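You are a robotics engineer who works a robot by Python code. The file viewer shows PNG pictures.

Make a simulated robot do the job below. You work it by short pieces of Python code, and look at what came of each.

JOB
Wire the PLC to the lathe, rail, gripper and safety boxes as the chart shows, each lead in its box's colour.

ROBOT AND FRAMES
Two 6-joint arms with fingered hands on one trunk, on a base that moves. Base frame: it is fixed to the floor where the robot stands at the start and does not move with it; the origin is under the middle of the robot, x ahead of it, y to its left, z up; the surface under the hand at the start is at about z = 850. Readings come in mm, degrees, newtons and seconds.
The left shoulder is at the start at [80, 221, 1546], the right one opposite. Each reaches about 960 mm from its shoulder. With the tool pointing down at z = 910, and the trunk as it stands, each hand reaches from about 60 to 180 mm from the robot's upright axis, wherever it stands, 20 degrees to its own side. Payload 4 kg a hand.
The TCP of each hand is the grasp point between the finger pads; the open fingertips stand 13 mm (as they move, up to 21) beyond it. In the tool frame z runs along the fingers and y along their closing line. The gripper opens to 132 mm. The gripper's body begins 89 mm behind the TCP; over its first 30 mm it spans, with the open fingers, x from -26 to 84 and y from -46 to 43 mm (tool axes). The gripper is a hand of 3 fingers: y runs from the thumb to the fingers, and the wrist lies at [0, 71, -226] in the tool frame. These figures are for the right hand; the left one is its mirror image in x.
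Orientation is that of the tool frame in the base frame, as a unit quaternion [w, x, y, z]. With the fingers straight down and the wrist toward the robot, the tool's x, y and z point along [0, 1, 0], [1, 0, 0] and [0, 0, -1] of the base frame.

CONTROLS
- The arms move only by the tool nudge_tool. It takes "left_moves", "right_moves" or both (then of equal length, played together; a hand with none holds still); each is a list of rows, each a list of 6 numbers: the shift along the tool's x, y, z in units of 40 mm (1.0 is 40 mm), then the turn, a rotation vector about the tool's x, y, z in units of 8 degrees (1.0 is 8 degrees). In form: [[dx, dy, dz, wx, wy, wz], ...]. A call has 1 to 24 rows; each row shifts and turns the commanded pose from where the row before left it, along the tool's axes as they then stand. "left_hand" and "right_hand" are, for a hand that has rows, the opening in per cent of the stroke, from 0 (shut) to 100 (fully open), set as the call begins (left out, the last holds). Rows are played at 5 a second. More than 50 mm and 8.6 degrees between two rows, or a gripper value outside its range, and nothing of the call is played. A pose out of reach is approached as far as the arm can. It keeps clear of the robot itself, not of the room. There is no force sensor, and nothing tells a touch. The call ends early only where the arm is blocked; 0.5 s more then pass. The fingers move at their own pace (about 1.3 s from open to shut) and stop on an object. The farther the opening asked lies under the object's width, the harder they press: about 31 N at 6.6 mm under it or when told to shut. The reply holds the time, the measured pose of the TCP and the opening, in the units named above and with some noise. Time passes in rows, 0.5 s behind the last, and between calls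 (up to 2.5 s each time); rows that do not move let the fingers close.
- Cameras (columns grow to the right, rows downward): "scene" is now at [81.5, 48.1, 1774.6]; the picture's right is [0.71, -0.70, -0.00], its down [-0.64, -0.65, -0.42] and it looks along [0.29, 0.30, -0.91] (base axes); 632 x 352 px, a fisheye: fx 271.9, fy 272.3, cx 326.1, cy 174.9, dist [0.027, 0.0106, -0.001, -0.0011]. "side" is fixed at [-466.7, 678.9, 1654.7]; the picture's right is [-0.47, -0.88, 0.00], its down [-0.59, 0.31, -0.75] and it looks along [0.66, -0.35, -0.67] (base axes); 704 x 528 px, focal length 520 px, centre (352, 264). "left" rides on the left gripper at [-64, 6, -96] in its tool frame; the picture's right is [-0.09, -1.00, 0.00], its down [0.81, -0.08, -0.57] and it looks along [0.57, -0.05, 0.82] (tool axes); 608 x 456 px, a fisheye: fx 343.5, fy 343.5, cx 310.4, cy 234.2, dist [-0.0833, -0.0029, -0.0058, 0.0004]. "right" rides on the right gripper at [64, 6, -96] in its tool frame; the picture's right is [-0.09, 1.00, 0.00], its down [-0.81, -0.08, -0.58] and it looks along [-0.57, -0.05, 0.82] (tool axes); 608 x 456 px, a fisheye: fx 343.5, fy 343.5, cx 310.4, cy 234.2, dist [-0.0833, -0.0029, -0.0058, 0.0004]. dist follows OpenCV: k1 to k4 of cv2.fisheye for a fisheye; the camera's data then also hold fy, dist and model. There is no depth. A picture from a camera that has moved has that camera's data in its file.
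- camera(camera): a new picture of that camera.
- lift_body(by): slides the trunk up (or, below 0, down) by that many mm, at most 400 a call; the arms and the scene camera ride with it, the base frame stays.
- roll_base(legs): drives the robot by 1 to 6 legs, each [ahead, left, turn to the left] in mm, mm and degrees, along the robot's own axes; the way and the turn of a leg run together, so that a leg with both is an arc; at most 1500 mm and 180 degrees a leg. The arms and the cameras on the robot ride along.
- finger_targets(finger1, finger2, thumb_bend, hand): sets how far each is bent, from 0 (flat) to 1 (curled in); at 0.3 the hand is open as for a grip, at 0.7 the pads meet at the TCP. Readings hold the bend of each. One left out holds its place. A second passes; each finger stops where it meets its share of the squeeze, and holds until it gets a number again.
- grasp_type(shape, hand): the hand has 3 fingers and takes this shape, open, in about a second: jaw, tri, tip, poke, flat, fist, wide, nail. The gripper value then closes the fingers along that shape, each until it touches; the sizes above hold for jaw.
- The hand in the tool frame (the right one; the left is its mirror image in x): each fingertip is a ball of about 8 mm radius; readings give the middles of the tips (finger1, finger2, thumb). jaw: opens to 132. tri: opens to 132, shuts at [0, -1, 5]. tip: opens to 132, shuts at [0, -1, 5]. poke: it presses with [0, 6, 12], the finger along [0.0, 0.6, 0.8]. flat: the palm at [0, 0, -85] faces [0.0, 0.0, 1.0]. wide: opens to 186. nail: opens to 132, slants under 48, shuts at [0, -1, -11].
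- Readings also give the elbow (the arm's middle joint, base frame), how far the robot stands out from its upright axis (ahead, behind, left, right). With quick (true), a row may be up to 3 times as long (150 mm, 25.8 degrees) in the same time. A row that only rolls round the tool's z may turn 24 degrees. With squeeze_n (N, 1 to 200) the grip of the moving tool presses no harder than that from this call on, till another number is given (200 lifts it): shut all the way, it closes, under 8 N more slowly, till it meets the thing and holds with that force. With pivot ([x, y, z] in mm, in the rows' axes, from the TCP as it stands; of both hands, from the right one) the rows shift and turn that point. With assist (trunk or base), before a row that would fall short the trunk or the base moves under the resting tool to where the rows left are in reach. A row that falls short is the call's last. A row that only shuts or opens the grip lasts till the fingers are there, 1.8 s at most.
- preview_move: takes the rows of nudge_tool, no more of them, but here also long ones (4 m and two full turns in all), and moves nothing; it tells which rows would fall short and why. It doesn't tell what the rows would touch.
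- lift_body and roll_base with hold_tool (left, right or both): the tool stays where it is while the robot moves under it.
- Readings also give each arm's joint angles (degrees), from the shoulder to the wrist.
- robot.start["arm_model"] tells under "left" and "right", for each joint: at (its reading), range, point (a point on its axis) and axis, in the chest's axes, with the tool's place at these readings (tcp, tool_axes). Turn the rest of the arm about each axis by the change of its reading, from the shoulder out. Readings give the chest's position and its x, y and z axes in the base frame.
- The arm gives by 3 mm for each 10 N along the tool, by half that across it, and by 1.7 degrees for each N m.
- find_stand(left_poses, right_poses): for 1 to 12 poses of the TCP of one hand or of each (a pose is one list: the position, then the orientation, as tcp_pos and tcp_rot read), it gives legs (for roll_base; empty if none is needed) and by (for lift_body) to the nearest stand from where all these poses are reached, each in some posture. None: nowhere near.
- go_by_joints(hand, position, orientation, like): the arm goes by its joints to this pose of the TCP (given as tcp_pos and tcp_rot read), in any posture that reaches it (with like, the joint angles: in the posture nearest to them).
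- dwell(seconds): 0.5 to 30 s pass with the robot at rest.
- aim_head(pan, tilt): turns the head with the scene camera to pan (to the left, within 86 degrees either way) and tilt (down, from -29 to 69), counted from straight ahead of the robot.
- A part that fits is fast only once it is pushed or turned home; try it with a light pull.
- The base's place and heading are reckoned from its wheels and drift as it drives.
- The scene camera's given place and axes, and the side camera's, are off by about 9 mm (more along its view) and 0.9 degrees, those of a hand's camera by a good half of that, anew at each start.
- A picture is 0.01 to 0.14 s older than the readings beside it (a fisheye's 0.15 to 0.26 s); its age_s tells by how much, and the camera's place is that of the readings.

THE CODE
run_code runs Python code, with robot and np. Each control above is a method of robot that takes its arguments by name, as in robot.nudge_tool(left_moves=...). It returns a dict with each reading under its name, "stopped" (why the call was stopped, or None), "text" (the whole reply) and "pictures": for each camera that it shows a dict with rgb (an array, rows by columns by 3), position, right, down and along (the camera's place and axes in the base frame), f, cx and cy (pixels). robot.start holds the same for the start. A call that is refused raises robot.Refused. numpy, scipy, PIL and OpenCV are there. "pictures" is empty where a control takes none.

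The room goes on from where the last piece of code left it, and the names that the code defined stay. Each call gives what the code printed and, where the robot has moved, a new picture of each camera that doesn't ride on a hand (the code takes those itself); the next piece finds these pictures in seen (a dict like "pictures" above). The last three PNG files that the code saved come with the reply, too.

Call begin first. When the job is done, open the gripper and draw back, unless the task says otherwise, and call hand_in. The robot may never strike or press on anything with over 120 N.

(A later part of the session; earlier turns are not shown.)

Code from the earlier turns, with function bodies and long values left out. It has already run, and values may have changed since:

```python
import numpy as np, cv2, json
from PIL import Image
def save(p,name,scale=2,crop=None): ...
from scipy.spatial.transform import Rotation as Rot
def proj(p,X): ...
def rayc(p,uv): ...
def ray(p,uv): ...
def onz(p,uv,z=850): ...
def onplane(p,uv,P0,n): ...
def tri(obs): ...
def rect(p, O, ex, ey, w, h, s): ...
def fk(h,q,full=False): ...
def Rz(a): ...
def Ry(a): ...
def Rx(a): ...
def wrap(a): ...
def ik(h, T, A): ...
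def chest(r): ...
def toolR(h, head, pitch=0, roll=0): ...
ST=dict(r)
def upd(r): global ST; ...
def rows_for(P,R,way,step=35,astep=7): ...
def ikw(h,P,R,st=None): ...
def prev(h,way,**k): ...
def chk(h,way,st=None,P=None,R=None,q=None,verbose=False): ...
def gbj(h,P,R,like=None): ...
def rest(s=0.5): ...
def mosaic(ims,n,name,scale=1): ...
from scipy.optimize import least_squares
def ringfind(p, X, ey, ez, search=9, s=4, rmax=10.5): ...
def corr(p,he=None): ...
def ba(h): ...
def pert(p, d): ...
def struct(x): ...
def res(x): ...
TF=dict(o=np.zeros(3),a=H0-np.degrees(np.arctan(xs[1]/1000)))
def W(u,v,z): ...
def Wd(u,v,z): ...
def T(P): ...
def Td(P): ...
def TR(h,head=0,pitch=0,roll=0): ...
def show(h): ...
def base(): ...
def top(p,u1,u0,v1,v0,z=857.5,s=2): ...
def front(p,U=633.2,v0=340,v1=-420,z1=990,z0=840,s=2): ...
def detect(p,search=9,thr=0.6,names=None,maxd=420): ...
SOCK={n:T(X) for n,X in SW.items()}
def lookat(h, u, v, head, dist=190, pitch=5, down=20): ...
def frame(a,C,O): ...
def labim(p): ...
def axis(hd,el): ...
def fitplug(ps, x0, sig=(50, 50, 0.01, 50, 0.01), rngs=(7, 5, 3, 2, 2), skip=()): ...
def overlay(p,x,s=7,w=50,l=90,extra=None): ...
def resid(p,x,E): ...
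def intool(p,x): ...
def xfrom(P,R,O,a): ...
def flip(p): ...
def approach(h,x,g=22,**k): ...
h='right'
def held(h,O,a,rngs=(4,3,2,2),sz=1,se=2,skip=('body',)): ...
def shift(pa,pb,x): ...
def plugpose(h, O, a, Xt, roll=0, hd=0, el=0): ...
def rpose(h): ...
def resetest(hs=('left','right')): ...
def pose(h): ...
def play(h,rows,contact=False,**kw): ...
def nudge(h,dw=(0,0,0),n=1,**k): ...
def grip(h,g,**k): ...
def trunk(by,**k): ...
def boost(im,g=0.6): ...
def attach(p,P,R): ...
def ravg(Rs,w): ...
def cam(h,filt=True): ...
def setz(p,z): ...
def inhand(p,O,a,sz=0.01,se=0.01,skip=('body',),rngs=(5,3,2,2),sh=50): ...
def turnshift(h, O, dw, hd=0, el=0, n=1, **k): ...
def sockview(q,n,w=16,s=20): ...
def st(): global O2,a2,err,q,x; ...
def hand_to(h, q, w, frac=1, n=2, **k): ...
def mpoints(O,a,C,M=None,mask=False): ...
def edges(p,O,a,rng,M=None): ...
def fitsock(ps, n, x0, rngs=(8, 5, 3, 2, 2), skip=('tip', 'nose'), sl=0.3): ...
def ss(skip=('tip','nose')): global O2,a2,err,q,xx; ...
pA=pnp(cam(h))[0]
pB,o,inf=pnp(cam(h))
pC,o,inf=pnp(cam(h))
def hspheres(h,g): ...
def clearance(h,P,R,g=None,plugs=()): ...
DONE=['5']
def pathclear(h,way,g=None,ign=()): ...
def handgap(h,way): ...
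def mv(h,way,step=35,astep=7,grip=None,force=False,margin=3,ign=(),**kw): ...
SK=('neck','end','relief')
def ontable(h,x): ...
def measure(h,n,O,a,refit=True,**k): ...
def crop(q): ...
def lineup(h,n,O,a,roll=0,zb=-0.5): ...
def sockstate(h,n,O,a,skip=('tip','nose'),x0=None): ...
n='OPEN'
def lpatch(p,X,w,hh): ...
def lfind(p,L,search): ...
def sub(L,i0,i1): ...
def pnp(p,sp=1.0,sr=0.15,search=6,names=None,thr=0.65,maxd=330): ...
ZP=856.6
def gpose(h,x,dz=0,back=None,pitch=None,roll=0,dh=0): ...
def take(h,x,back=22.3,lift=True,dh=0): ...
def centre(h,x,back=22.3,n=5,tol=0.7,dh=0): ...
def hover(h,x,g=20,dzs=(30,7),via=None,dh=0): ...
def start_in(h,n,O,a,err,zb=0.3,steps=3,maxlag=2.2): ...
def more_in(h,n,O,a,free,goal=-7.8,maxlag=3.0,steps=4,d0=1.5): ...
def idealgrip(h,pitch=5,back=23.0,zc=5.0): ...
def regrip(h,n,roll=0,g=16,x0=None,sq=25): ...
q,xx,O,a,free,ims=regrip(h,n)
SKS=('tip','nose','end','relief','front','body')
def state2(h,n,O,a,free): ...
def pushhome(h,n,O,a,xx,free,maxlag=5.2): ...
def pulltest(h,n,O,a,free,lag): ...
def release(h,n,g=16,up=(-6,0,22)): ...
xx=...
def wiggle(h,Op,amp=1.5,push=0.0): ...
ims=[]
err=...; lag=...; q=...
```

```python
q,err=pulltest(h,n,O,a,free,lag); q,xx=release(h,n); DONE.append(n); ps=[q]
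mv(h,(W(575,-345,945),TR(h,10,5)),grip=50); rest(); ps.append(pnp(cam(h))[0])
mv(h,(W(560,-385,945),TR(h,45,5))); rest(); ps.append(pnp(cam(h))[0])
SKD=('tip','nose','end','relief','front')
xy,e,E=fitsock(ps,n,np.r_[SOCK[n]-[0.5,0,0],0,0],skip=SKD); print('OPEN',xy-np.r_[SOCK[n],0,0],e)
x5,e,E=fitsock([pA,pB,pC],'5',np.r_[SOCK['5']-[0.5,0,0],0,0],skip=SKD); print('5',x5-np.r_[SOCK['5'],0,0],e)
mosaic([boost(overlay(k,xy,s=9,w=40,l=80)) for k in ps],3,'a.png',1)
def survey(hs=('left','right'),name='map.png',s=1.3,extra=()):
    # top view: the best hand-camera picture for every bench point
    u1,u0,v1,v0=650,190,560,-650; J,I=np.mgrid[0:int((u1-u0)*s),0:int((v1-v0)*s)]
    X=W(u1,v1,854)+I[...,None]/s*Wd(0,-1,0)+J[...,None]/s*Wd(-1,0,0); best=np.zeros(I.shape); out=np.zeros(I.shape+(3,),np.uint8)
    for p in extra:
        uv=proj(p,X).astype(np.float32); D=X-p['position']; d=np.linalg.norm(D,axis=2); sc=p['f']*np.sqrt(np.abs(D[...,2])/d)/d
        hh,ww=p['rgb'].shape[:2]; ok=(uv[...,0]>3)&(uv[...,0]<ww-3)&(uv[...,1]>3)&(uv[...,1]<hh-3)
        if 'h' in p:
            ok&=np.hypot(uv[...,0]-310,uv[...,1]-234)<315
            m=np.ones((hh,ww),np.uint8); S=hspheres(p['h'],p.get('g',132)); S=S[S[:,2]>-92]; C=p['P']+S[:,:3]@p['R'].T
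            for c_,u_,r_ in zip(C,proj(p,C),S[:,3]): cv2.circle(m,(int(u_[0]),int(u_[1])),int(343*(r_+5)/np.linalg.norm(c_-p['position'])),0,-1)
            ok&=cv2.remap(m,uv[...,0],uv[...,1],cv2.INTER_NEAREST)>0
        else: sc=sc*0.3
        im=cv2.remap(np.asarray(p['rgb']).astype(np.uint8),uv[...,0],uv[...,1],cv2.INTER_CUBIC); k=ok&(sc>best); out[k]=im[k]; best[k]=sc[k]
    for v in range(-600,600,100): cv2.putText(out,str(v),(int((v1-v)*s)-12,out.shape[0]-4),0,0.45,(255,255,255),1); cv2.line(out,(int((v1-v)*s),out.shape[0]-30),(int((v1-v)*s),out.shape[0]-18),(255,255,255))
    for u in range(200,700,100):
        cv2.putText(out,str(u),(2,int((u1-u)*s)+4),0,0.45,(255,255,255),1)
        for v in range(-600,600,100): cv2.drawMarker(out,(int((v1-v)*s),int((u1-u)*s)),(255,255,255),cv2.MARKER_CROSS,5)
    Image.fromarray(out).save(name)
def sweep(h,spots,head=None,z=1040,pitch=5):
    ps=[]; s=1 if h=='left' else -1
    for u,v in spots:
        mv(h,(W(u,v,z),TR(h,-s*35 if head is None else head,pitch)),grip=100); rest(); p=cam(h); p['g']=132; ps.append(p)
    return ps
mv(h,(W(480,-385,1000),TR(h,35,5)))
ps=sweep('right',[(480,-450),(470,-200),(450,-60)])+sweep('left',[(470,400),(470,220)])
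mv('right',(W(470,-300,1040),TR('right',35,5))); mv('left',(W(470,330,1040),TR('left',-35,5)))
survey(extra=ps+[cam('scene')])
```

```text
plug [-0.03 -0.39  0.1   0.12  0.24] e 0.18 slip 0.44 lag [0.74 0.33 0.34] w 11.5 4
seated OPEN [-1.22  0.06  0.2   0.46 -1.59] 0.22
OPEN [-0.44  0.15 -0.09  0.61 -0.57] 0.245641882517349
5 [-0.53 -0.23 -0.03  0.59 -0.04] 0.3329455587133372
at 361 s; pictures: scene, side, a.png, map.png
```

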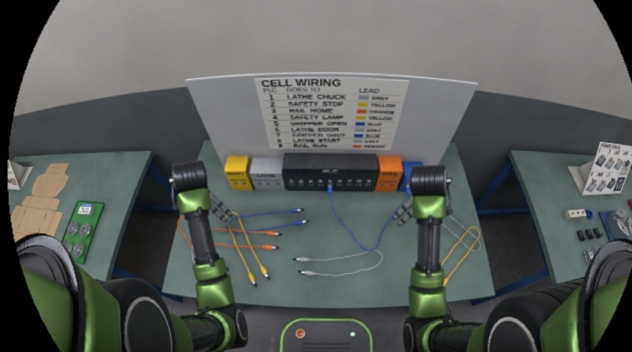

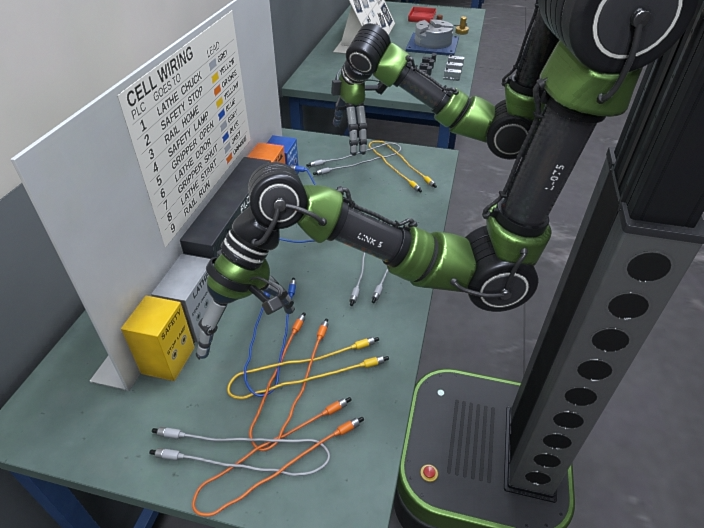

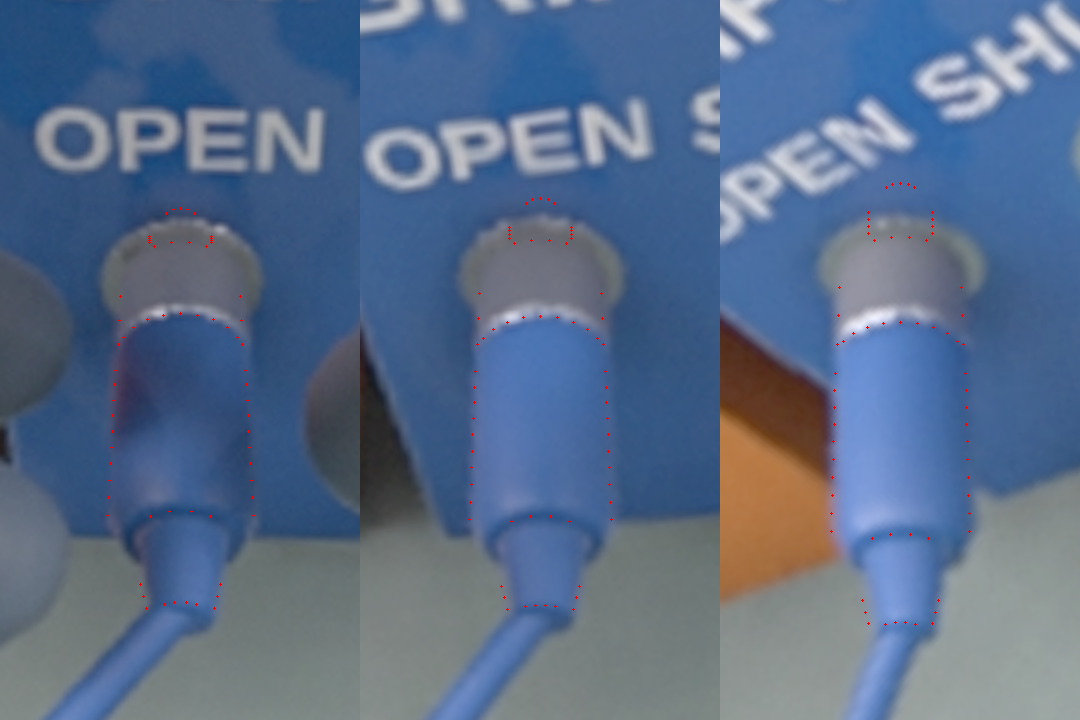

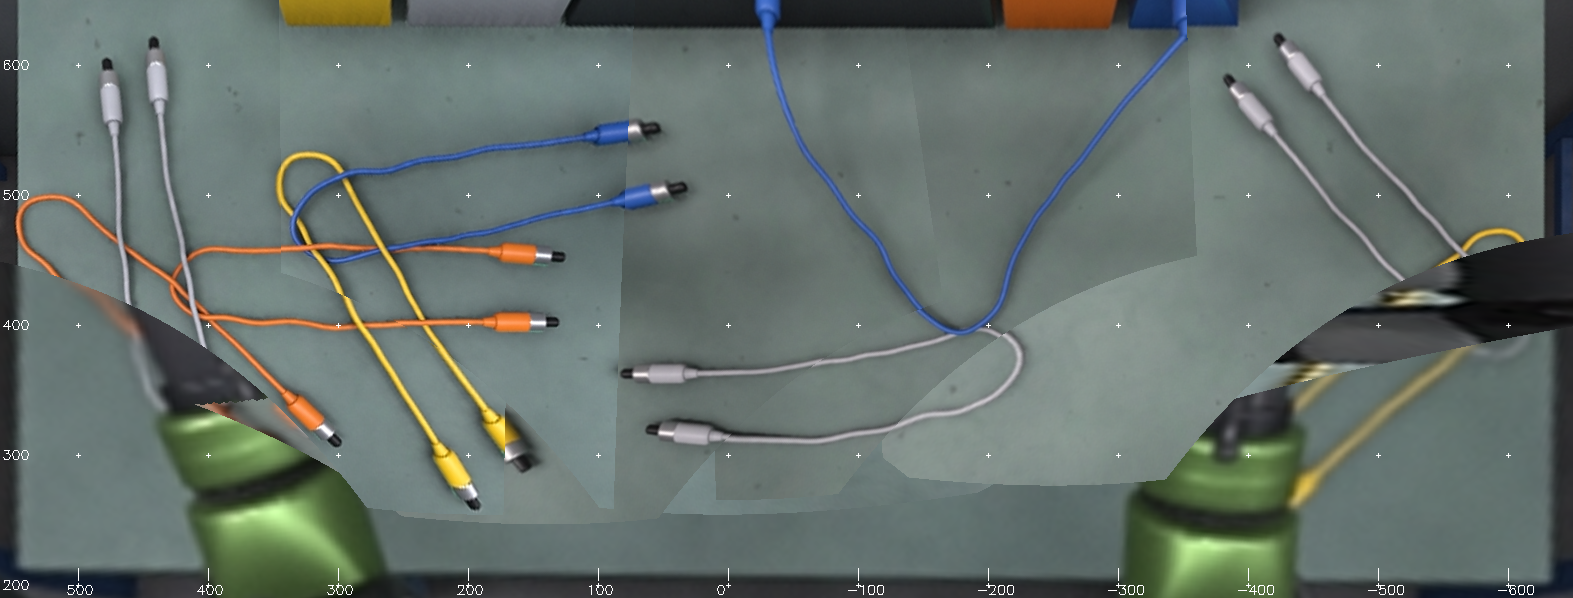

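```python
for zc,pitch in((8.6,3),(5,5)):
    for g in(13,21):
        row=[]
        for ro in(-25,-20,-15,-10,-5,0,5,10,15,20,25):
            Oi,ai=idealgrip('right',pitch,23,zc); w=plugpose('right',Oi,ai,SOCK['5']-[0.5,0,0],ro)
            row.append('%d:%.1f/%.1f'%(ro,clearance('right',*w,g,['4'])['plug'],clearance('right',*w,g,['6'])['plug']))
        print(zc,g,' '.join(row))
def stfor(bu,bv,cz,yaw=0):
    return {'chest position':list(W(bu+4,bv,cz)),'chest axes':Rz(np.radians(TF['a']+yaw)).T.tolist()}
print(base(),T(ST['chest position']))
def sockmargin(h,n,roll,st):
    out=[]
    for du,(zc,pi) in((-70,(8.6,3)),(5,(5,7))):
        s=ikw(h,*plugpose(h,*idealgrip(h,pi,23,zc),SOCK[n]+[du,0,0],roll),st); out.append(s[0][0] if s else -99)
    return min(out)
for bu,cz in((-13,1500),(-13,1450),(50,1545),(50,1500),(100,1545)):
    st=stfor(bu,-35,cz); print(bu,cz)
    for hh in('right','left'):
        for ro in(-15,15): print('  ',hh,ro,' '.join('%s:%d'%(k,sockmargin(hh,k,ro,st)) for k in SOCK))
```

```text
8.6 13 -25:-9.5/9.1 -20:-9.5/7.9 -15:-8.4/6.8 -10:-5.6/5.8 -5:-3.4/4.3 0:-1.0/2.8 5:1.4/0.9 10:3.6/-1.2 15:5.4/-3.1 20:7.2/-5.7 25:8.7/-8.3
8.6 21 -25:-9.5/6.6 -20:-9.5/5.1 -15:-9.2/3.7 -10:-8.0/2.4 -5:-5.4/1.2 0:-2.6/-0.4 5:-0.8/-2.1 10:1.2/-4.0 15:3.4/-6.3 20:4.7/-8.3 25:6.1/-10.0
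5 13 -25:-9.5/6.5 -20:-9.5/5.7 -15:-9.5/4.9 -10:-9.1/3.6 -5:-6.2/2.4 0:-3.9/0.7 5:-1.8/-1.1 10:0.4/-3.0 15:2.4/-5.4 20:3.9/-7.7 25:5.6/-9.6
5 21 -25:-9.5/3.8 -20:-9.5/2.5 -15:-9.5/1.5 -10:-9.5/0.6 -5:-8.5/-0.8 0:-6.1/-2.2 5:-3.6/-4.0 10:-1.7/-6.0 15:0.0/-7.8 20:1.9/-10.0 25:3.0/-10.0
[ -12.94  -35.66    0.07 1502.2 ] [ -14.51  -37.21 1502.2 ]
-13 1500
   right -15 STOP:-99 LAMP:-99 DOOR:-99 CHUCK:-99 START:-99 1:-99 2:-99 3:-99 4:-99 5:-99 6:-99 7:6 8:7 9:9 HOME:13 RUN:16 OPEN:21 SHUT:25
   right 15 STOP:-99 LAMP:-99 DOOR:-99 CHUCK:-99 START:-99 1:-99 2:9 3:14 4:13 5:13 6:14 7:14 8:16 9:17 HOME:19 RUN:21 OPEN:25 SHUT:27
   left -15 STOP:28 LAMP:26 DOOR:23 CHUCK:21 START:19 1:17 2:15 3:14 4:13 5:13 6:13 7:14 8:3 9:-99 HOME:-99 RUN:-99 OPEN:-99 SHUT:-99
   left 15 STOP:27 LAMP:24 DOOR:18 CHUCK:15 START:12 1:8 2:7 3:6 4:-99 5:-99 6:-99 7:-99 8:-99 9:-99 HOME:-99 RUN:-99 OPEN:-99 SHUT:-99
-13 1450
   right -15 STOP:-99 LAMP:-99 DOOR:-99 CHUCK:-99 START:-99 1:-99 2:-99 3:-99 4:-99 5:-1 6:0 7:0 8:2 9:4 HOME:8 RUN:11 OPEN:16 SHUT:20
   right 15 STOP:-99 LAMP:-99 DOOR:-99 CHUCK:-99 START:-99 1:8 2:7 3:6 4:6 5:6 6:6 7:7 8:8 9:10 HOME:12 RUN:14 OPEN:17 SHUT:19
   left -15 STOP:21 LAMP:19 DOOR:15 CHUCK:13 START:12 1:9 2:8 3:7 4:6 5:6 6:6 7:6 8:7 9:9 HOME:-99 RUN:-99 OPEN:-99 SHUT:-99
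   left 15 STOP:22 LAMP:19 DOOR:13 CHUCK:10 START:7 1:3 2:1 3:0 4:0 5:-1 6:-99 7:-99 8:-99 9:-99 HOME:-99 RUN:-99 OPEN:-99 SHUT:-99
50 1545
   right -15 STOP:-99 LAMP:-99 DOOR:-99 CHUCK:-99 START:-99 1:-99 2:-99 3:-99 4:-99 5:-99 6:4 7:5 8:7 9:9 HOME:13 RUN:17 OPEN:23 SHUT:27
   right 15 STOP:-99 LAMP:-99 DOOR:-99 CHUCK:-99 START:-99 1:11 2:16 3:15 4:15 5:15 6:16 7:17 8:19 9:21 HOME:24 RUN:26 OPEN:30 SHUT:32
   left -15 STOP:33 LAMP:31 DOOR:27 CHUCK:25 START:23 1:20 2:18 3:17 4:16 5:15 6:15 7:15 8:16 9:6 HOME:-99 RUN:-99 OPEN:-99 SHUT:-99
   left 15 STOP:30 LAMP:26 DOOR:19 CHUCK:16 START:12 1:8 2:6 3:5 4:4 5:-99 6:-99 7:-99 8:-99 9:-99 HOME:-99 RUN:-99 OPEN:-99 SHUT:-99
50 1500
   right -15 STOP:-99 LAMP:-99 DOOR:-99 CHUCK:-99 START:-99 1:-99 2:-99 3:-99 4:-1 5:-2 6:-1 7:0 8:2 9:4 HOME:9 RUN:12 OPEN:19 SHUT:23
   right 15 STOP:-99 LAMP:-99 DOOR:-99 CHUCK:-99 START:5 1:9 2:8 3:8 4:8 5:8 6:9 7:10 8:12 9:14 HOME:17 RUN:19 OPEN:23 SHUT:25
   left -15 STOP:26 LAMP:24 DOOR:21 CHUCK:18 START:16 1:13 2:12 3:10 4:9 5:8 6:8 7:8 8:8 9:10 HOME:-99 RUN:-99 OPEN:-99 SHUT:-99
   left 15 STOP:26 LAMP:22 DOOR:15 CHUCK:11 START:8 1:3 2:1 3:0 4:-1 5:-2 6:-1 7:-99 8:-99 9:-99 HOME:-99 RUN:-99 OPEN:-99 SHUT:-99
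100 1545
   right -15 STOP:-99 LAMP:-99 DOOR:-99 CHUCK:-99 START:-99 1:-99 2:-99 3:-99 4:0 5:-1 6:0 7:0 8:3 9:5 HOME:10 RUN:14 OPEN:22 SHUT:26
   right 15 STOP:-99 LAMP:-99 DOOR:-99 CHUCK:-99 START:13 1:12 2:11 3:11 4:11 5:12 6:13 7:15 8:17 9:19 HOME:23 RUN:25 OPEN:29 SHUT:32
   left -15 STOP:33 LAMP:31 DOOR:27 CHUCK:25 START:22 1:19 2:16 3:15 4:13 5:12 6:11 7:11 8:12 9:13 HOME:6 RUN:-99 OPEN:-99 SHUT:-99
   left 15 STOP:30 LAMP:25 DOOR:17 CHUCK:13 START:9 1:5 2:2 3:0 4:0 5:-1 6:0 7:-99 8:-99 9:-99 HOME:-99 RUN:-99 OPEN:-99 SHUT:-99
at 361 s; pictures: none, as the robot has not moved
```

```python
def pushhome(h,n,O,a,xx,free,L=5.3):
    err=xx-np.r_[SOCK[n],0,0]; ims=[]
    Om=O+a*(-err[0]); turnshift(h,Om,[0,0,0],-np.clip(err[3],-4,4),-np.clip(err[4],-4,4)*0.8,n=2,contact=True)
    nudge(h,(4,0,0),n=3,contact=True); q,err,lag,slip=state2(h,n,O,a,free); ims.append(crop(q))
    for i in range(7):
        last=err[0]; wiggle(h,O+a*(-err[0]+3),push=float(np.clip(L+lag[0]+(1 if err[0]<-2 else 0),0,3.5))); q,err,lag,slip=state2(h,n,O,a,free); ims.append(crop(q))
        if slip<-2.5 or ST[h+'_grip_width']<7: print('SLIP'); break
        if err[0]>-1.4 and err[0]-last<0.45 and -lag[0]>4: break
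        if -lag[0]>7: break
    return q,err,lag,ims
def stage1(h,n,O,a,roll):
    q,x,err,O,a,ims=lineup(h,n,O,a,roll,zb=0.3)
    q,x,err,O,a,im2,free=start_in(h,n,O,a,err); ims=ims[-1:]+im2[-1:]
    if err[0]>-11.2 and ST[h+'_grip_width']>8:
        q,x,err,d,im3=more_in(h,n,O,a,free,goal=-7.9,maxlag=2.7); ims+=im3[-1:]
    else: d=xfrom(q['P'],q['R'],O,a)-xfrom(*pose(h),O,a)-free; print('NOT ENTERED')
    return q,x,err,O,a,d,ims
def stage2(h,n,roll,d):
    nudge(h,(min(0,d[0]+0.3),0,0),contact=True)
    q,xx,O,a,free,ims=regrip(h,n,roll)
    q,err,lag,im2=pushhome(h,n,O,a,xx,free); ims.append(im2[-1])
    if err[0]>-1.5:
        q,err=pulltest(h,n,O,a,free,lag); q,xx=release(h,n); DONE.append(n); ims.append(boost(overlay(q,xx,s=6)))
    else: print('NOT HOME'); nudge(h,(lag[0]+1,0,0),contact=True)
    return q,xx,O,a,free,ims
h='right'; grip(h,20)
x=np.array([363,70,ZP,90,0]); w=gpose(h,x,70); print(chk(h,[w,gpose(h,x,0)]))
mv(h,w); rest(); p=cam(h); x,e,E=fitplug([p],x,rngs=(10,6,3,2,2),skip=SK); print(x,e); save(top(p,450,250,170,-100,z=ZP,s=4),'b.png',1); save(overlay(p,x),'a.png',1)
```

```text
(24.8, 2.5, array([ -51.78,   -0.96,    0.  ,   91.08,  -32.37,  -64.55, -119.57]))
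[362.45  67.18 856.6   90.08   0.  ] 0.22336742268358903
at 368 s; pictures: scene, side, b.png, a.png
```

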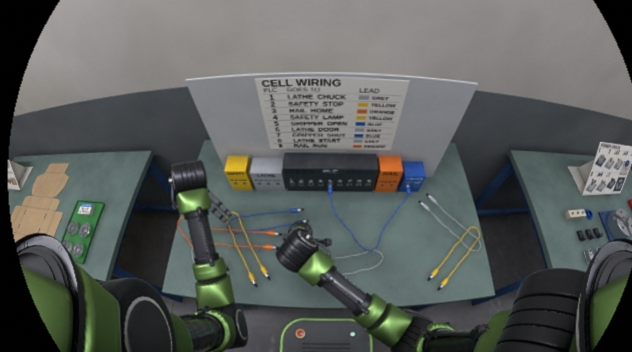

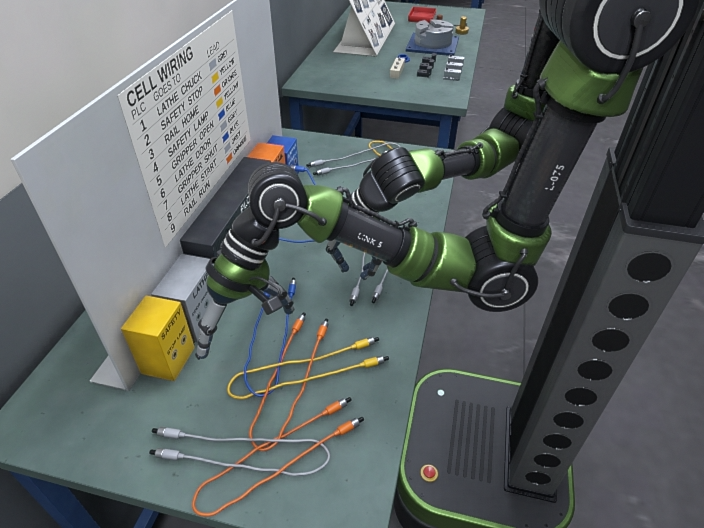

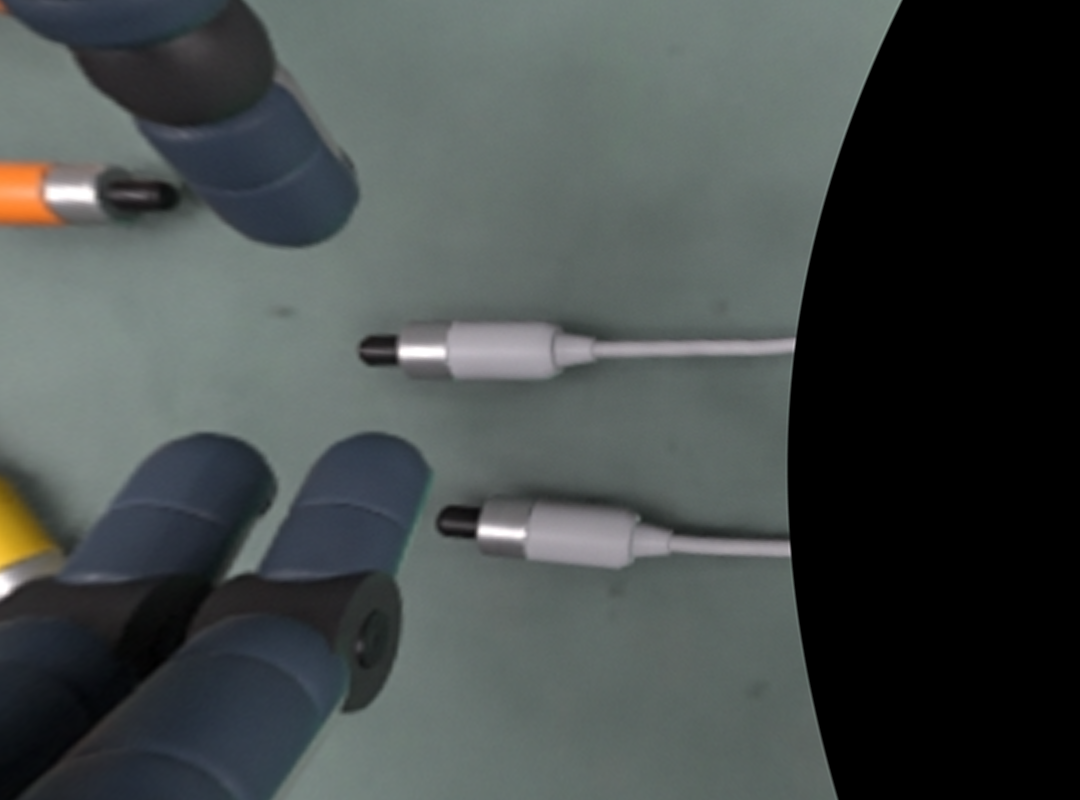

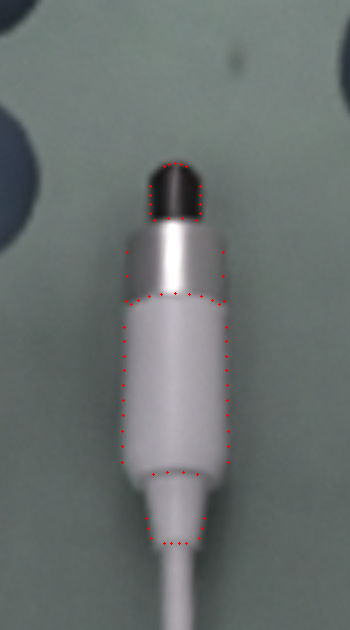

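```python
x,p,ims=hover(h,x,dzs=(25,7)); O,a,im2=take(h,x); mosaic(ims+im2,5,'a.png')
n='6'; roll=20
way=[plugpose(h,O,a,(375,60,925),hd=85),plugpose(h,O,a,(480,-30,935),10,hd=35),plugpose(h,O,a,SOCK[n]+[-75,0,20],roll)]
print(chk(h,way+[plugpose(h,O,a,SOCK[n]+[6,0,0],roll)]))
mv(h,way,step=18,astep=5); rest(); q,x,err,O,a=measure(h,n,O,a,sp=3); save(flip(q),'b.png',2)
```

```text
dz 25 [363.11  67.28 856.6   90.02   0.  ] 0.25
dz 7 [362.49  66.34 856.6   90.21   0.  ] 0.23
 O [-23.36  -0.27   9.76] a [-1.    0.    0.05] e 0.26 cmd [362.07  43.61 864.  ] read [362.01  44.13 865.3 ]
 O [-22.97  -0.36   9.72] a [-1.    0.    0.05] e 0.25 cmd [362.08  44.58 864.  ] read [361.96  44.63 865.1 ]
{'body': -0.36, 'end': 1.0, 'front': -0.73, 'joint': 0.46, 'neck': 0.77, 'nose': -0.22, 'relief': -0.24, 'ring': -0.46, 'tip': 0.21}
held [-23.59  -1.54   9.76] [-1.   -0.06  0.05] 0.29 12.9
lifted [-23.19  -1.8    9.74] [-1.   -0.04  0.05] 0.27 12.8
(14.2, 5.1, array([-17.31,  31.1 ,   0.  ,  55.75, -20.27, -89.35, -72.49]))
6 err [-73.94  -0.63  21.78   0.39   0.21] O [-23.    -1.88   9.7 ] a [-0.03  0.05] e 0.23 ['START', '6', '7', 'HOME', 'RUN', 't5', 't6', 't7', 'tHOME', 'tRUN'] (array([ 0.72, -0.51,  1.  ]), 0.22, array([0.12, 0.21, 0.29])) w 12.8
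at 382 s; pictures: scene, side, a.png, b.png
```

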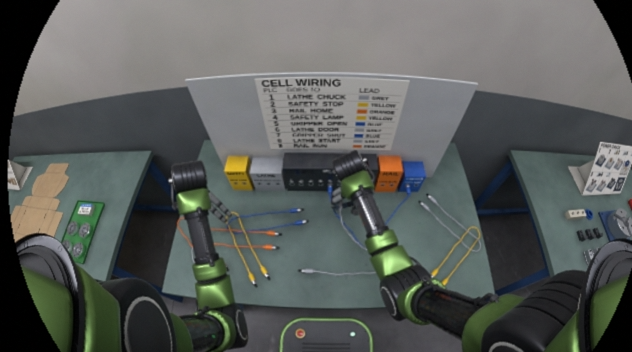

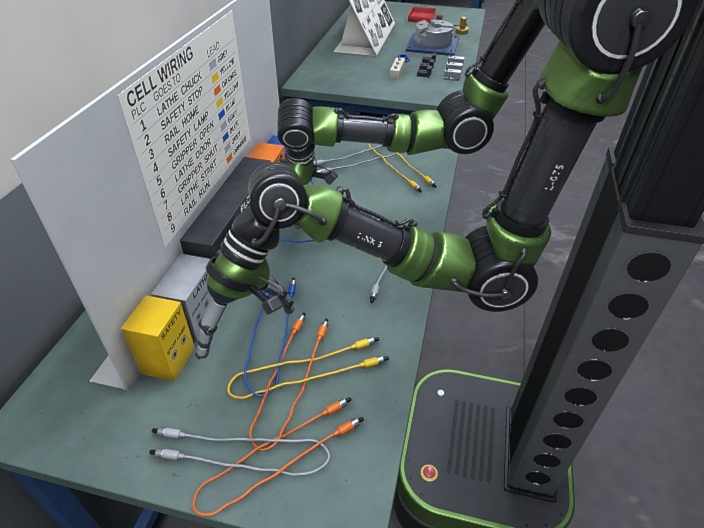

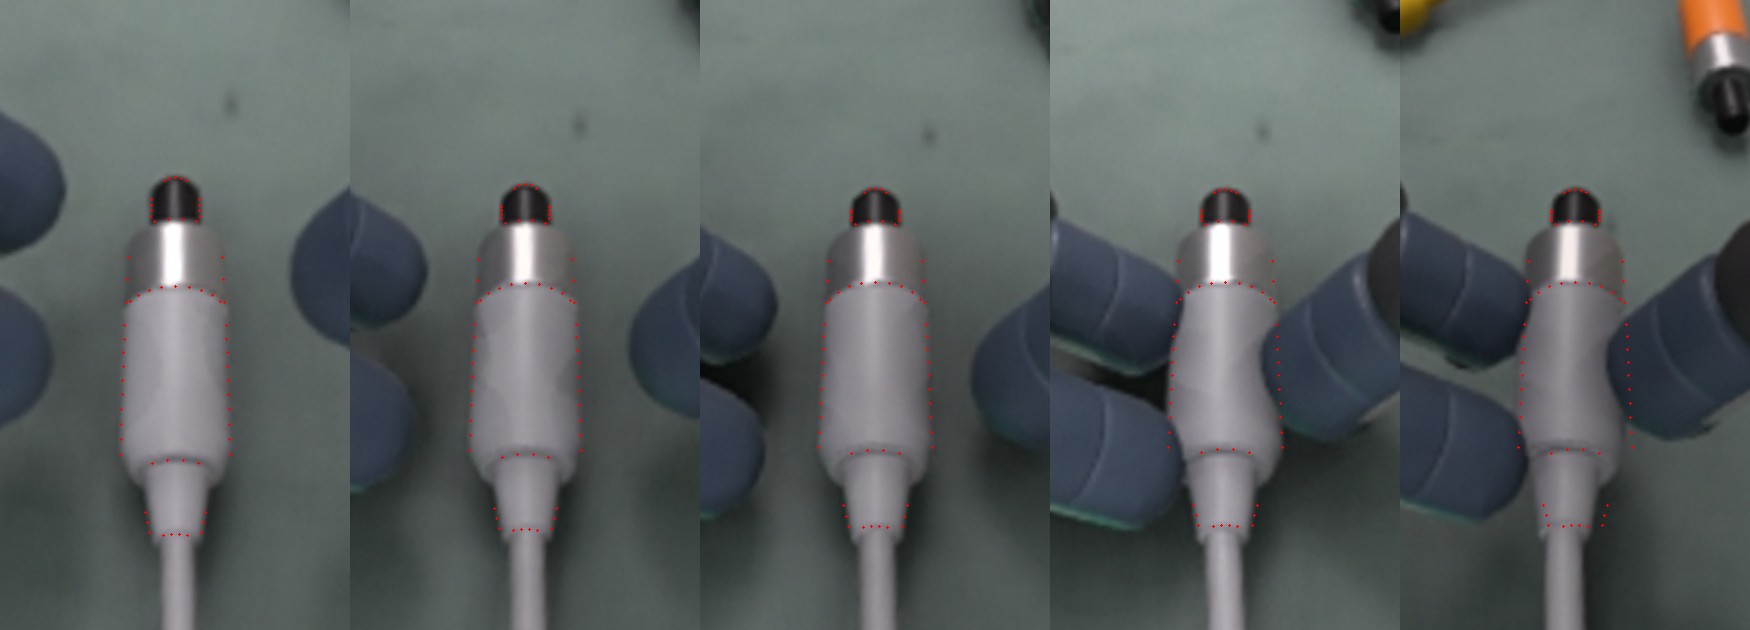

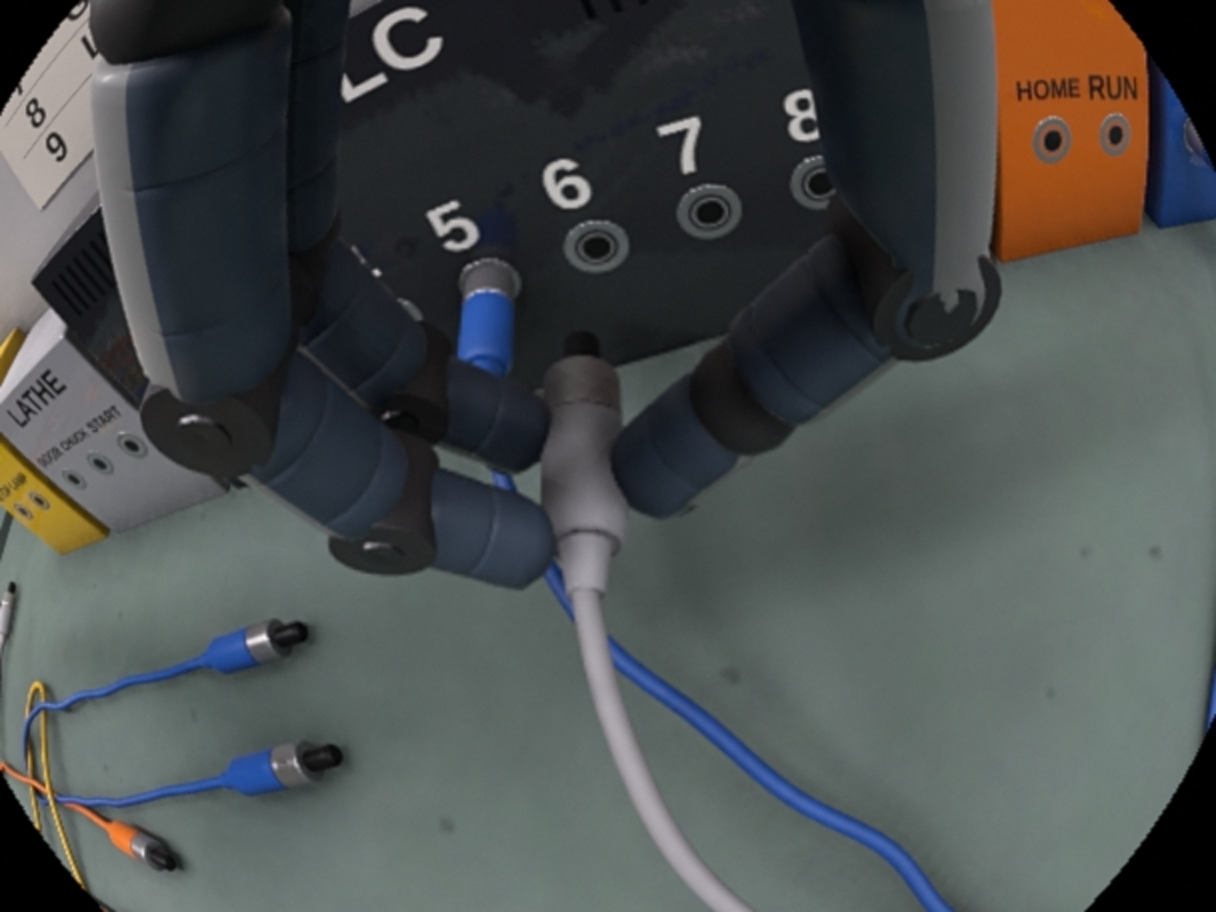

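```python
SKH=('body','neck','end')
q,x,err,O,a=measure(h,n,O,a,sp=3); save(boost(overlay(q,x,s=8)),'a.png',1)
q,x,err,O,a,d,ims=stage1(h,n,O,a,roll); mosaic(ims,4,'b.png',2)
```

```text
6 err [-73.8   -0.45  21.78  -1.88   0.21] O [-23.14  -1.72   9.77] a [-0.07  0.04] e 0.36 ['START', '6', '7', 'HOME', 'RUN', 't5', 't6', 't7', 'tHOME', 'tRUN'] (array([ 0.72, -0.51,  1.  ]), 0.22, array([0.12, 0.21, 0.29])) w 12.8
6 err [-40.98  -0.22   1.38   0.17   0.17] O [-23.12  -1.75   9.76] a [-0.06  0.04] e 0.39 ['START', '6', '7', 'HOME', 'RUN', 't1', 't5', 't6', 't7', 'tHOME'] (array([ 1.3 , -0.16,  0.13]), 0.22, array([0.08, 0.12, 0.21])) w 13.0
6 err [-26.06   0.04   1.16   0.16   0.18] O [-23.25  -1.69   9.79] a [-0.06  0.04] e 0.43 ['START', '1', '6', '7', '9', 'HOME', 't1', 't5', 't6', 't7', 't9', 'tHOME'] (array([ 0.81, -0.42,  0.89]), 0.23, array([0.08, 0.08, 0.17])) w 13.0
6 err [-16.83   0.97  -0.53   0.25   0.26] O [-23.12  -1.67   9.79] a [-0.06  0.04] e 0.39 ['CHUCK', 'START', '1', '9', 'HOME', 't1', 't2', 't6', 't7', 't9'] (array([0.54, 0.12, 0.1 ]), 0.22, array([0.1 , 0.07, 0.15])) w 13.0
6 err [-17.58   0.     0.24   0.11   0.15] O [-23.1   -1.76   9.75] a [-0.07  0.04] e 0.48 ['START', '1', '9', 'HOME', 't1', 't2', 't6', 't7', 't9'] (array([ 0.5 ,  0.15, -0.16]), 0.24, array([0.11, 0.08, 0.15])) w 13.0
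6 err [-14.34  -0.72   0.38   0.1    0.24] O [-23.24  -1.72   9.78] a [-0.07  0.04] e 0.40 ['CHUCK', 'START', '1', '2', '9', 'HOME', 't1', 't2', 't6', 't7', 't9'] (array([ 0.17, -0.78, -0.24]), 0.22, array([0.1 , 0.07, 0.14])) w 13.0
6 err [-11.78  -0.5    0.64   0.07   0.23] O [-23.3   -1.73   9.78] a [-0.07  0.04] e 0.48 ['CHUCK', 'START', '1', '2', '9', 'HOME', 't1', 't2', 't6', 't7', 't9'] (array([ 0.19, -0.08,  0.34]), 0.23, array([0.1 , 0.07, 0.13])) w 12.5
    lag [ 0.49  0.22  0.26 -0.   -0.01] progress 2.55
6 err [-10.92  -0.74   0.8    1.96   0.24] O [-22.45  -1.75   9.71] a [-0.04  0.05] e 0.57 ['CHUCK', 'START', '1', '2', '9', 'HOME', 't1', 't2', 't6', 't7', 't9'] (array([0.23, 0.01, 0.07]), 0.22, array([0.09, 0.07, 0.13])) w 11.7
    lag [0.2  0.07 0.42 0.05 0.  ] progress 0.86
6 err [-9.61 -0.64  0.6   1.22  0.26] O [-22.64  -1.86   9.69] a [-0.05  0.05] e 0.58 ['CHUCK', 'START', '1', '2', '9', 'HOME', 't1', 't2', 't6', 't7', 't9'] (array([-0.33, -0.27,  0.02]), 0.21, array([0.09, 0.07, 0.12])) w 11.1
    lag [-0.69  0.28  0.22  0.04  0.02] progress 1.31
6 err [-9.07 -0.62  0.63  1.8   0.2 ] O [-22.52  -1.6    9.77] a [-0.04  0.05] e 0.46 ['CHUCK', 'START', '1', '2', '9', 'HOME', 't1', 't2', 't6', 't7', 't9'] (array([ 1.19, -0.74, -0.74]), 0.23, array([0.09, 0.06, 0.12])) w 11.2
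    lag [-1.51  0.02  0.25  0.08 -0.05]
6 err [-6.52 -2.2   0.42 -0.76  0.16] O [-23.15  -2.82   9.37] a [-0.08  0.03] e 0.84 ['CHUCK', 'START', '1', '2', '9', 't1', 't2', 't6', 't7', 't9'] (array([-0.72, -0.19, -0.2 ]), 0.2, array([0.11, 0.07, 0.12])) w 11.1
    lag [-1.16 -0.3   0.04  0.08 -0.08]
at 396 s; pictures: scene, side, a.png, b.png
```

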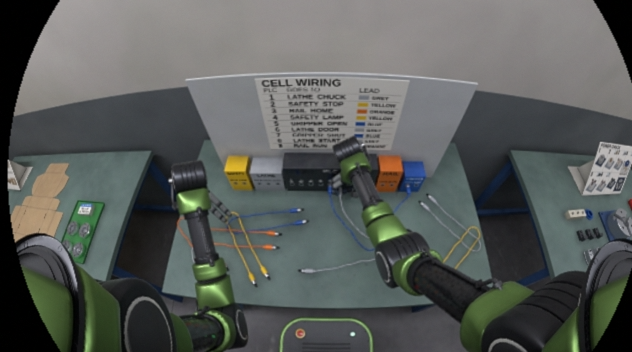

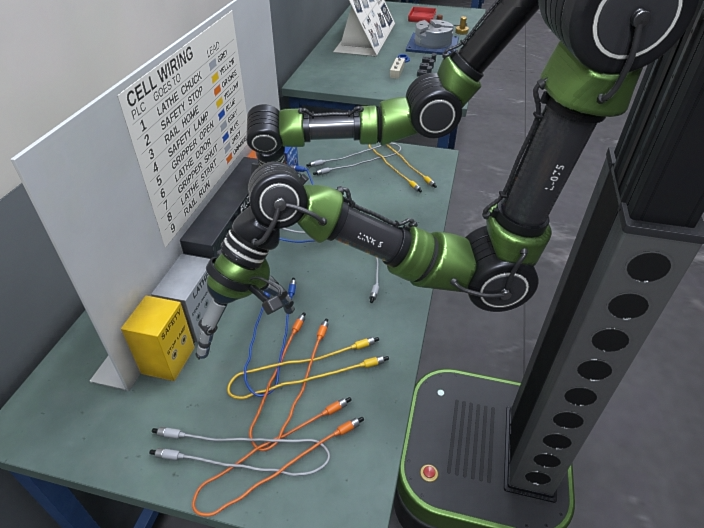

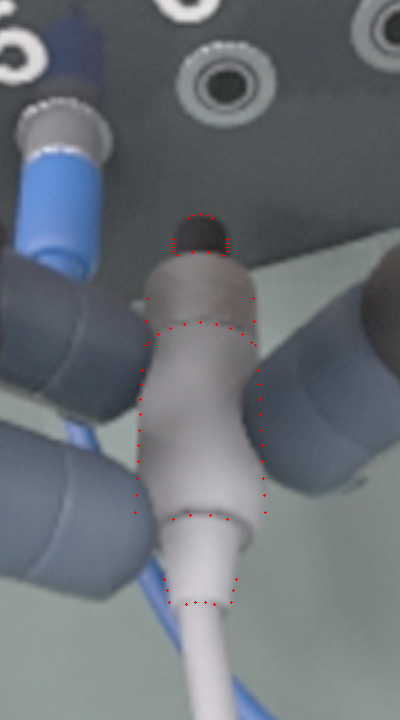

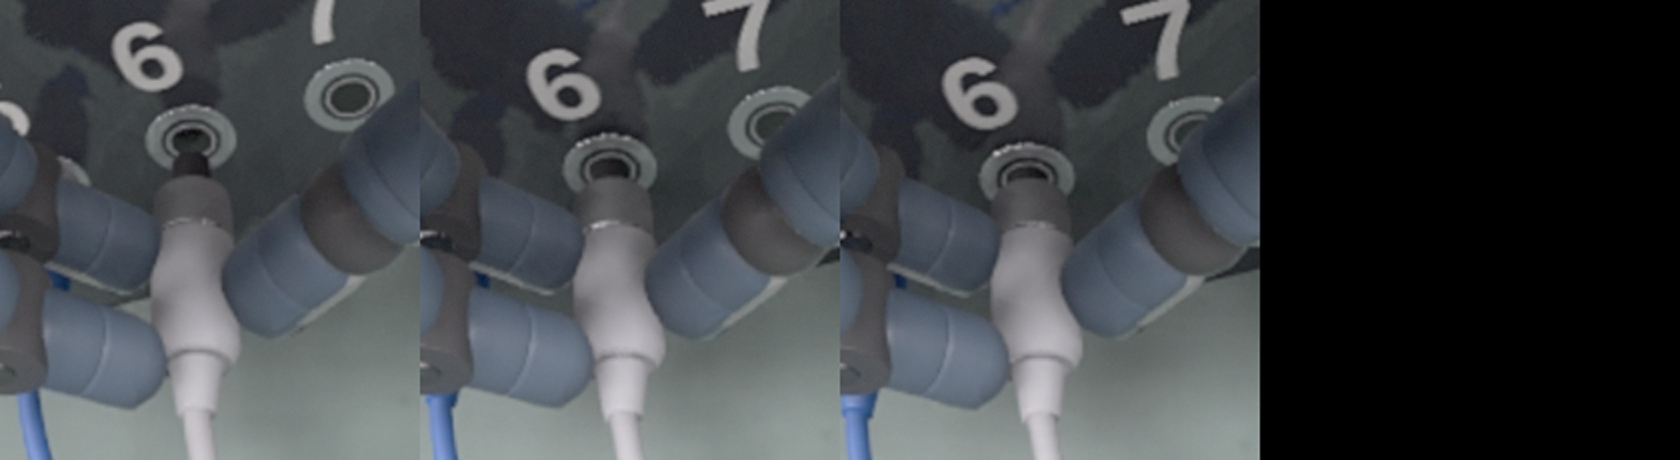

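```python
q,xx,O,a,free,ims=stage2(h,n,roll,d); mosaic(ims,5,'a.png',1)
```

```text
free plug [-7.47 -0.4   0.33  1.39  0.94] 0.3
before closing [-7.18 -0.41  0.29  1.32  1.78] 0.37 (array([-23.34,  -0.38,   6.75]), array([-1.  , -0.  ,  0.07]))
closed [-3.83  0.2  -0.16 -2.29  3.35] 0.42 [-26.82  -0.3    7.63] [-1.   -0.05  0.02] 10.6 free [-0.23 -0.36  0.39] now [-0.42 -0.14  0.38]
  plug [-3.44 -0.56 -0.44 -0.35  0.25] e 0.40 slip -0.61 lag [-3.16  0.29 -0.27] w 10.6 10
  plug [-1.3  -0.29 -0.82 -0.17  0.  ] e 0.52 slip -0.89 lag [-3.86  0.68 -0.52] w 10.2 9
  plug [ 0.42 -0.4  -0.51 -0.06  0.45] e 0.42 slip -0.85 lag [-3.68  0.93 -0.42] w 10.3 9
  plug [ 2.83 -1.   -0.97 -4.    0.04] e 0.46 slip 0.11 lag [-3.84  1.27 -0.7 ] w 10.6 9
  plug [ 3.17 -1.23 -1.38 -5.56  0.18] e 0.29 slip 0.16 lag [-5.04  1.51 -1.16] w 10.6 9
  plug [ 1.9  -0.36 -0.58 -0.66  0.67] e 0.50 slip -0.40 lag [0.66 0.55 0.21] w 10.6 9
seated 6 [ 2.96 -0.21  0.4  -2.36  4.96] 0.36
at 424 s; pictures: scene, side, a.png
```

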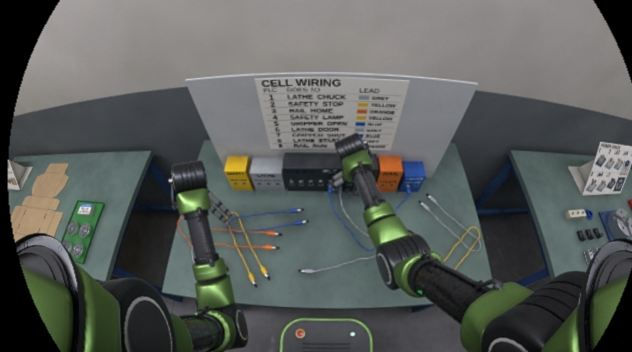

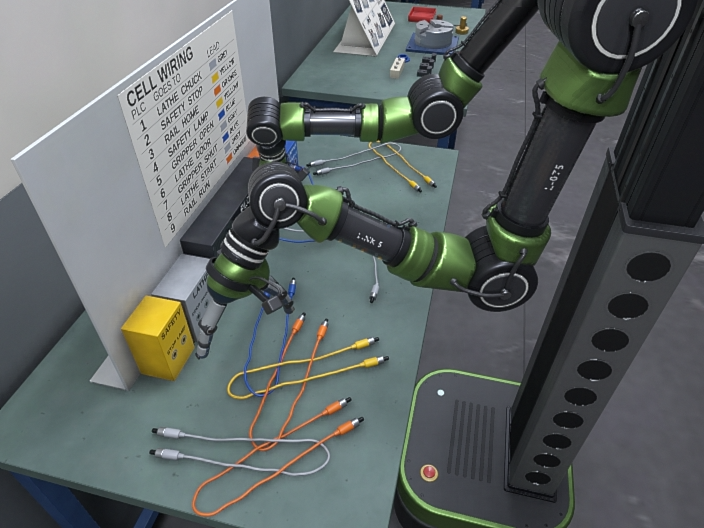

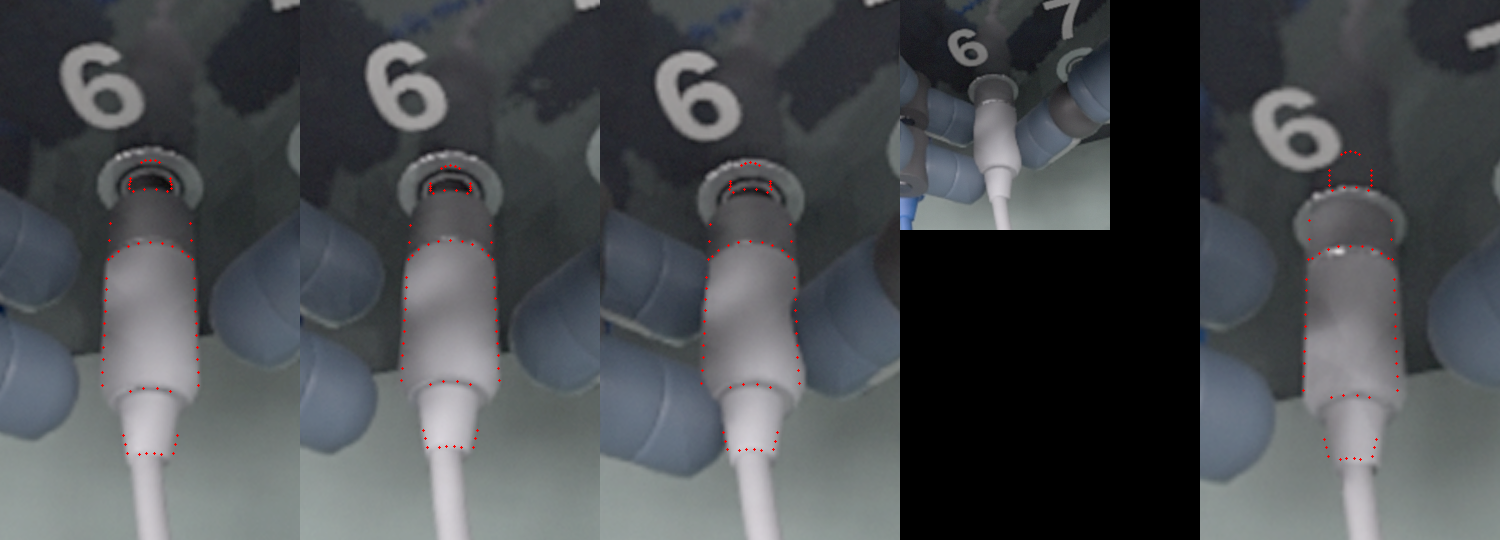

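```python
def fitsock(ps,n,x0,rngs=(8,5,3,2,2),skip=('tip','nose'),sl=0.3,sa=15,su=None):
    x=np.array(x0,float); S=SOCK[n]; u0=x[0]
    for rng in rngs:
        E=[edges(p,W(*x[:3]),axis(*x[3:]),rng) for p in ps]
        def res(y):
            r=[]; A=axis(*y[3:]); t=Td(A); c=y[:3]+t*(S[0]-y[0])/t[0]-S
            for p,(q,nn,w,K) in zip(ps,E):
                P,_,_=mpoints(W(*y[:3]),A,p['position']); r+=list(((proj(p,P)-q)*nn).sum(1)*w*np.array([k not in skip for k in K])/0.5)
            return np.r_[np.sign(r)*np.sqrt(np.log1p(np.square(r)/max(1,rng/2)**2))*max(1,rng/2),c[1:]/sl,y[3:]/sa,(y[0]-u0)/(su or 1e3)]
        s=least_squares(res,x); x=s.x
    return x,float(np.sqrt(np.mean(s.fun[:-5]**2))*0.5),E
def seated(ps,n): 
    xx,e,E=fitsock(ps,n,np.r_[SOCK[n]-[0.5,0,0],0,0],rngs=(5,3,2,2),skip=SKD,sl=0.1,sa=0.15); return xx,e
def release(h,n,g=16):
    grip(h,g); rest(); nm=[m for m in SOCK if m not in DONE and m!=n]
    nudge(h,(-3,0,0),contact=True); P,R=pose(h); nudge(h,Td(-R[:,2]*20)+[-6,0,0],n=4); rest(); q,o,inf=pnp(cam(h),names=nm,sp=2)
    xx,e=seated([q],n); print('seated',n,xx-np.r_[SOCK[n],0,0],round(e,2))
    return q,xx
def regrip(h,n,roll=0,g=16,x0=None,sq=25):
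    grip(h,g); rest(); nm=[m for m in SOCK if m not in DONE and m!=n]; sk=('tip','nose','end')
    q,o,inf=pnp(cam(h),names=nm,sp=2); x0=np.r_[SOCK[n]-[7.5,0,0],0,1] if x0 is None else x0
    xx,e,E=fitsock([q],n,x0,rngs=(7,5,3,2,2),skip=sk,sl=0.15,sa=2); print('free plug',xx-np.r_[SOCK[n],0,0],round(e,2)); ims=[boost(overlay(q,xx,s=6))]
    if e>0.6 or abs(xx[0]-x0[0])>4: raise RuntimeError('plug not where expected')
    Oi,ai=idealgrip(h); el=np.clip(xx[4],-1,4); hd=np.clip(xx[3],-2,2)+(1.5 if h=='right' else -1.5)
    for i in range(3):
        w=plugpose(h,Oi,ai,xx[:3],roll,hd=hd,el=el); d=Td(w[0]-q['P'])
        if i and abs(d).max()<0.6: break
        hand_to(h,q,w,n=2,contact=True); rest(); q,o,inf=pnp(cam(h),names=nm,sp=2)
    xx,e,E=fitsock([q],n,xx,rngs=(4,3,2,2),skip=sk,sl=0.15,sa=2,su=0.5); print('before closing',xx-np.r_[SOCK[n],0,0],round(e,2),intool(q,xx)); ims.append(boost(overlay(q,xx,s=6)))
    free=Td(q['P']-pose(h)[0])
    grip(h,0,squeeze_n=sq); rest(); q,o,inf=pnp(cam(h),names=nm,sp=2)
    xx,e,E=fitsock([q],n,xx,rngs=(6,4,3,2,2),skip=sk+('body',),sl=0.15,sa=3,su=0.15); O,a=intool(q,xx); print('closed',xx-np.r_[SOCK[n],0,0],round(e,2),O,a,ST[h+'_grip_width']); ims.append(boost(overlay(q,xx,s=6)))
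    return q,xx,O,a,free,ims
SKS=('tip','nose','end','front','body')
ps=[q]
mv(h,(W(570,-105,950),TR(h,10,5,10)),grip=40); rest(); ps.append(pnp(cam(h))[0])
mv(h,(W(550,-140,955),TR(h,45,5))); rest(); ps.append(pnp(cam(h))[0])
for k in ps: print(seated([k],'6')[0]-np.r_[SOCK['6'],0,0])
xy,e,E=fitsock(ps[1:],n,np.r_[SOCK[n]-[0.5,0,0],0,0],skip=SKD); print('6',xy-np.r_[SOCK[n],0,0],e, seated(ps[1:],'5')[0]-np.r_[SOCK['5'],0,0])
mosaic([boost(overlay(k,xy,s=9,w=40,l=80)) for k in ps],3,'a.png',1)
mv(h,(W(480,-150,1010),TR(h,35,5)))
ps=sweep('right',[(400,-20),(430,-200),(400,-400)]); survey(extra=ps+[cam('scene')])
```

```text
[ 1.81  0.01  0.03 -0.02 -0.01]
[ 1.77 -0.11 -0.    0.11  0.03]
[ 2.03  0.    0.02 -0.   -0.  ]
6 [ 1.07  0.06  0.24  2.73 -1.69] 0.40239130342881213 [-0.56 -0.04 -0.01  0.05  0.01]
at 436 s; pictures: scene, side, a.png, map.png
```

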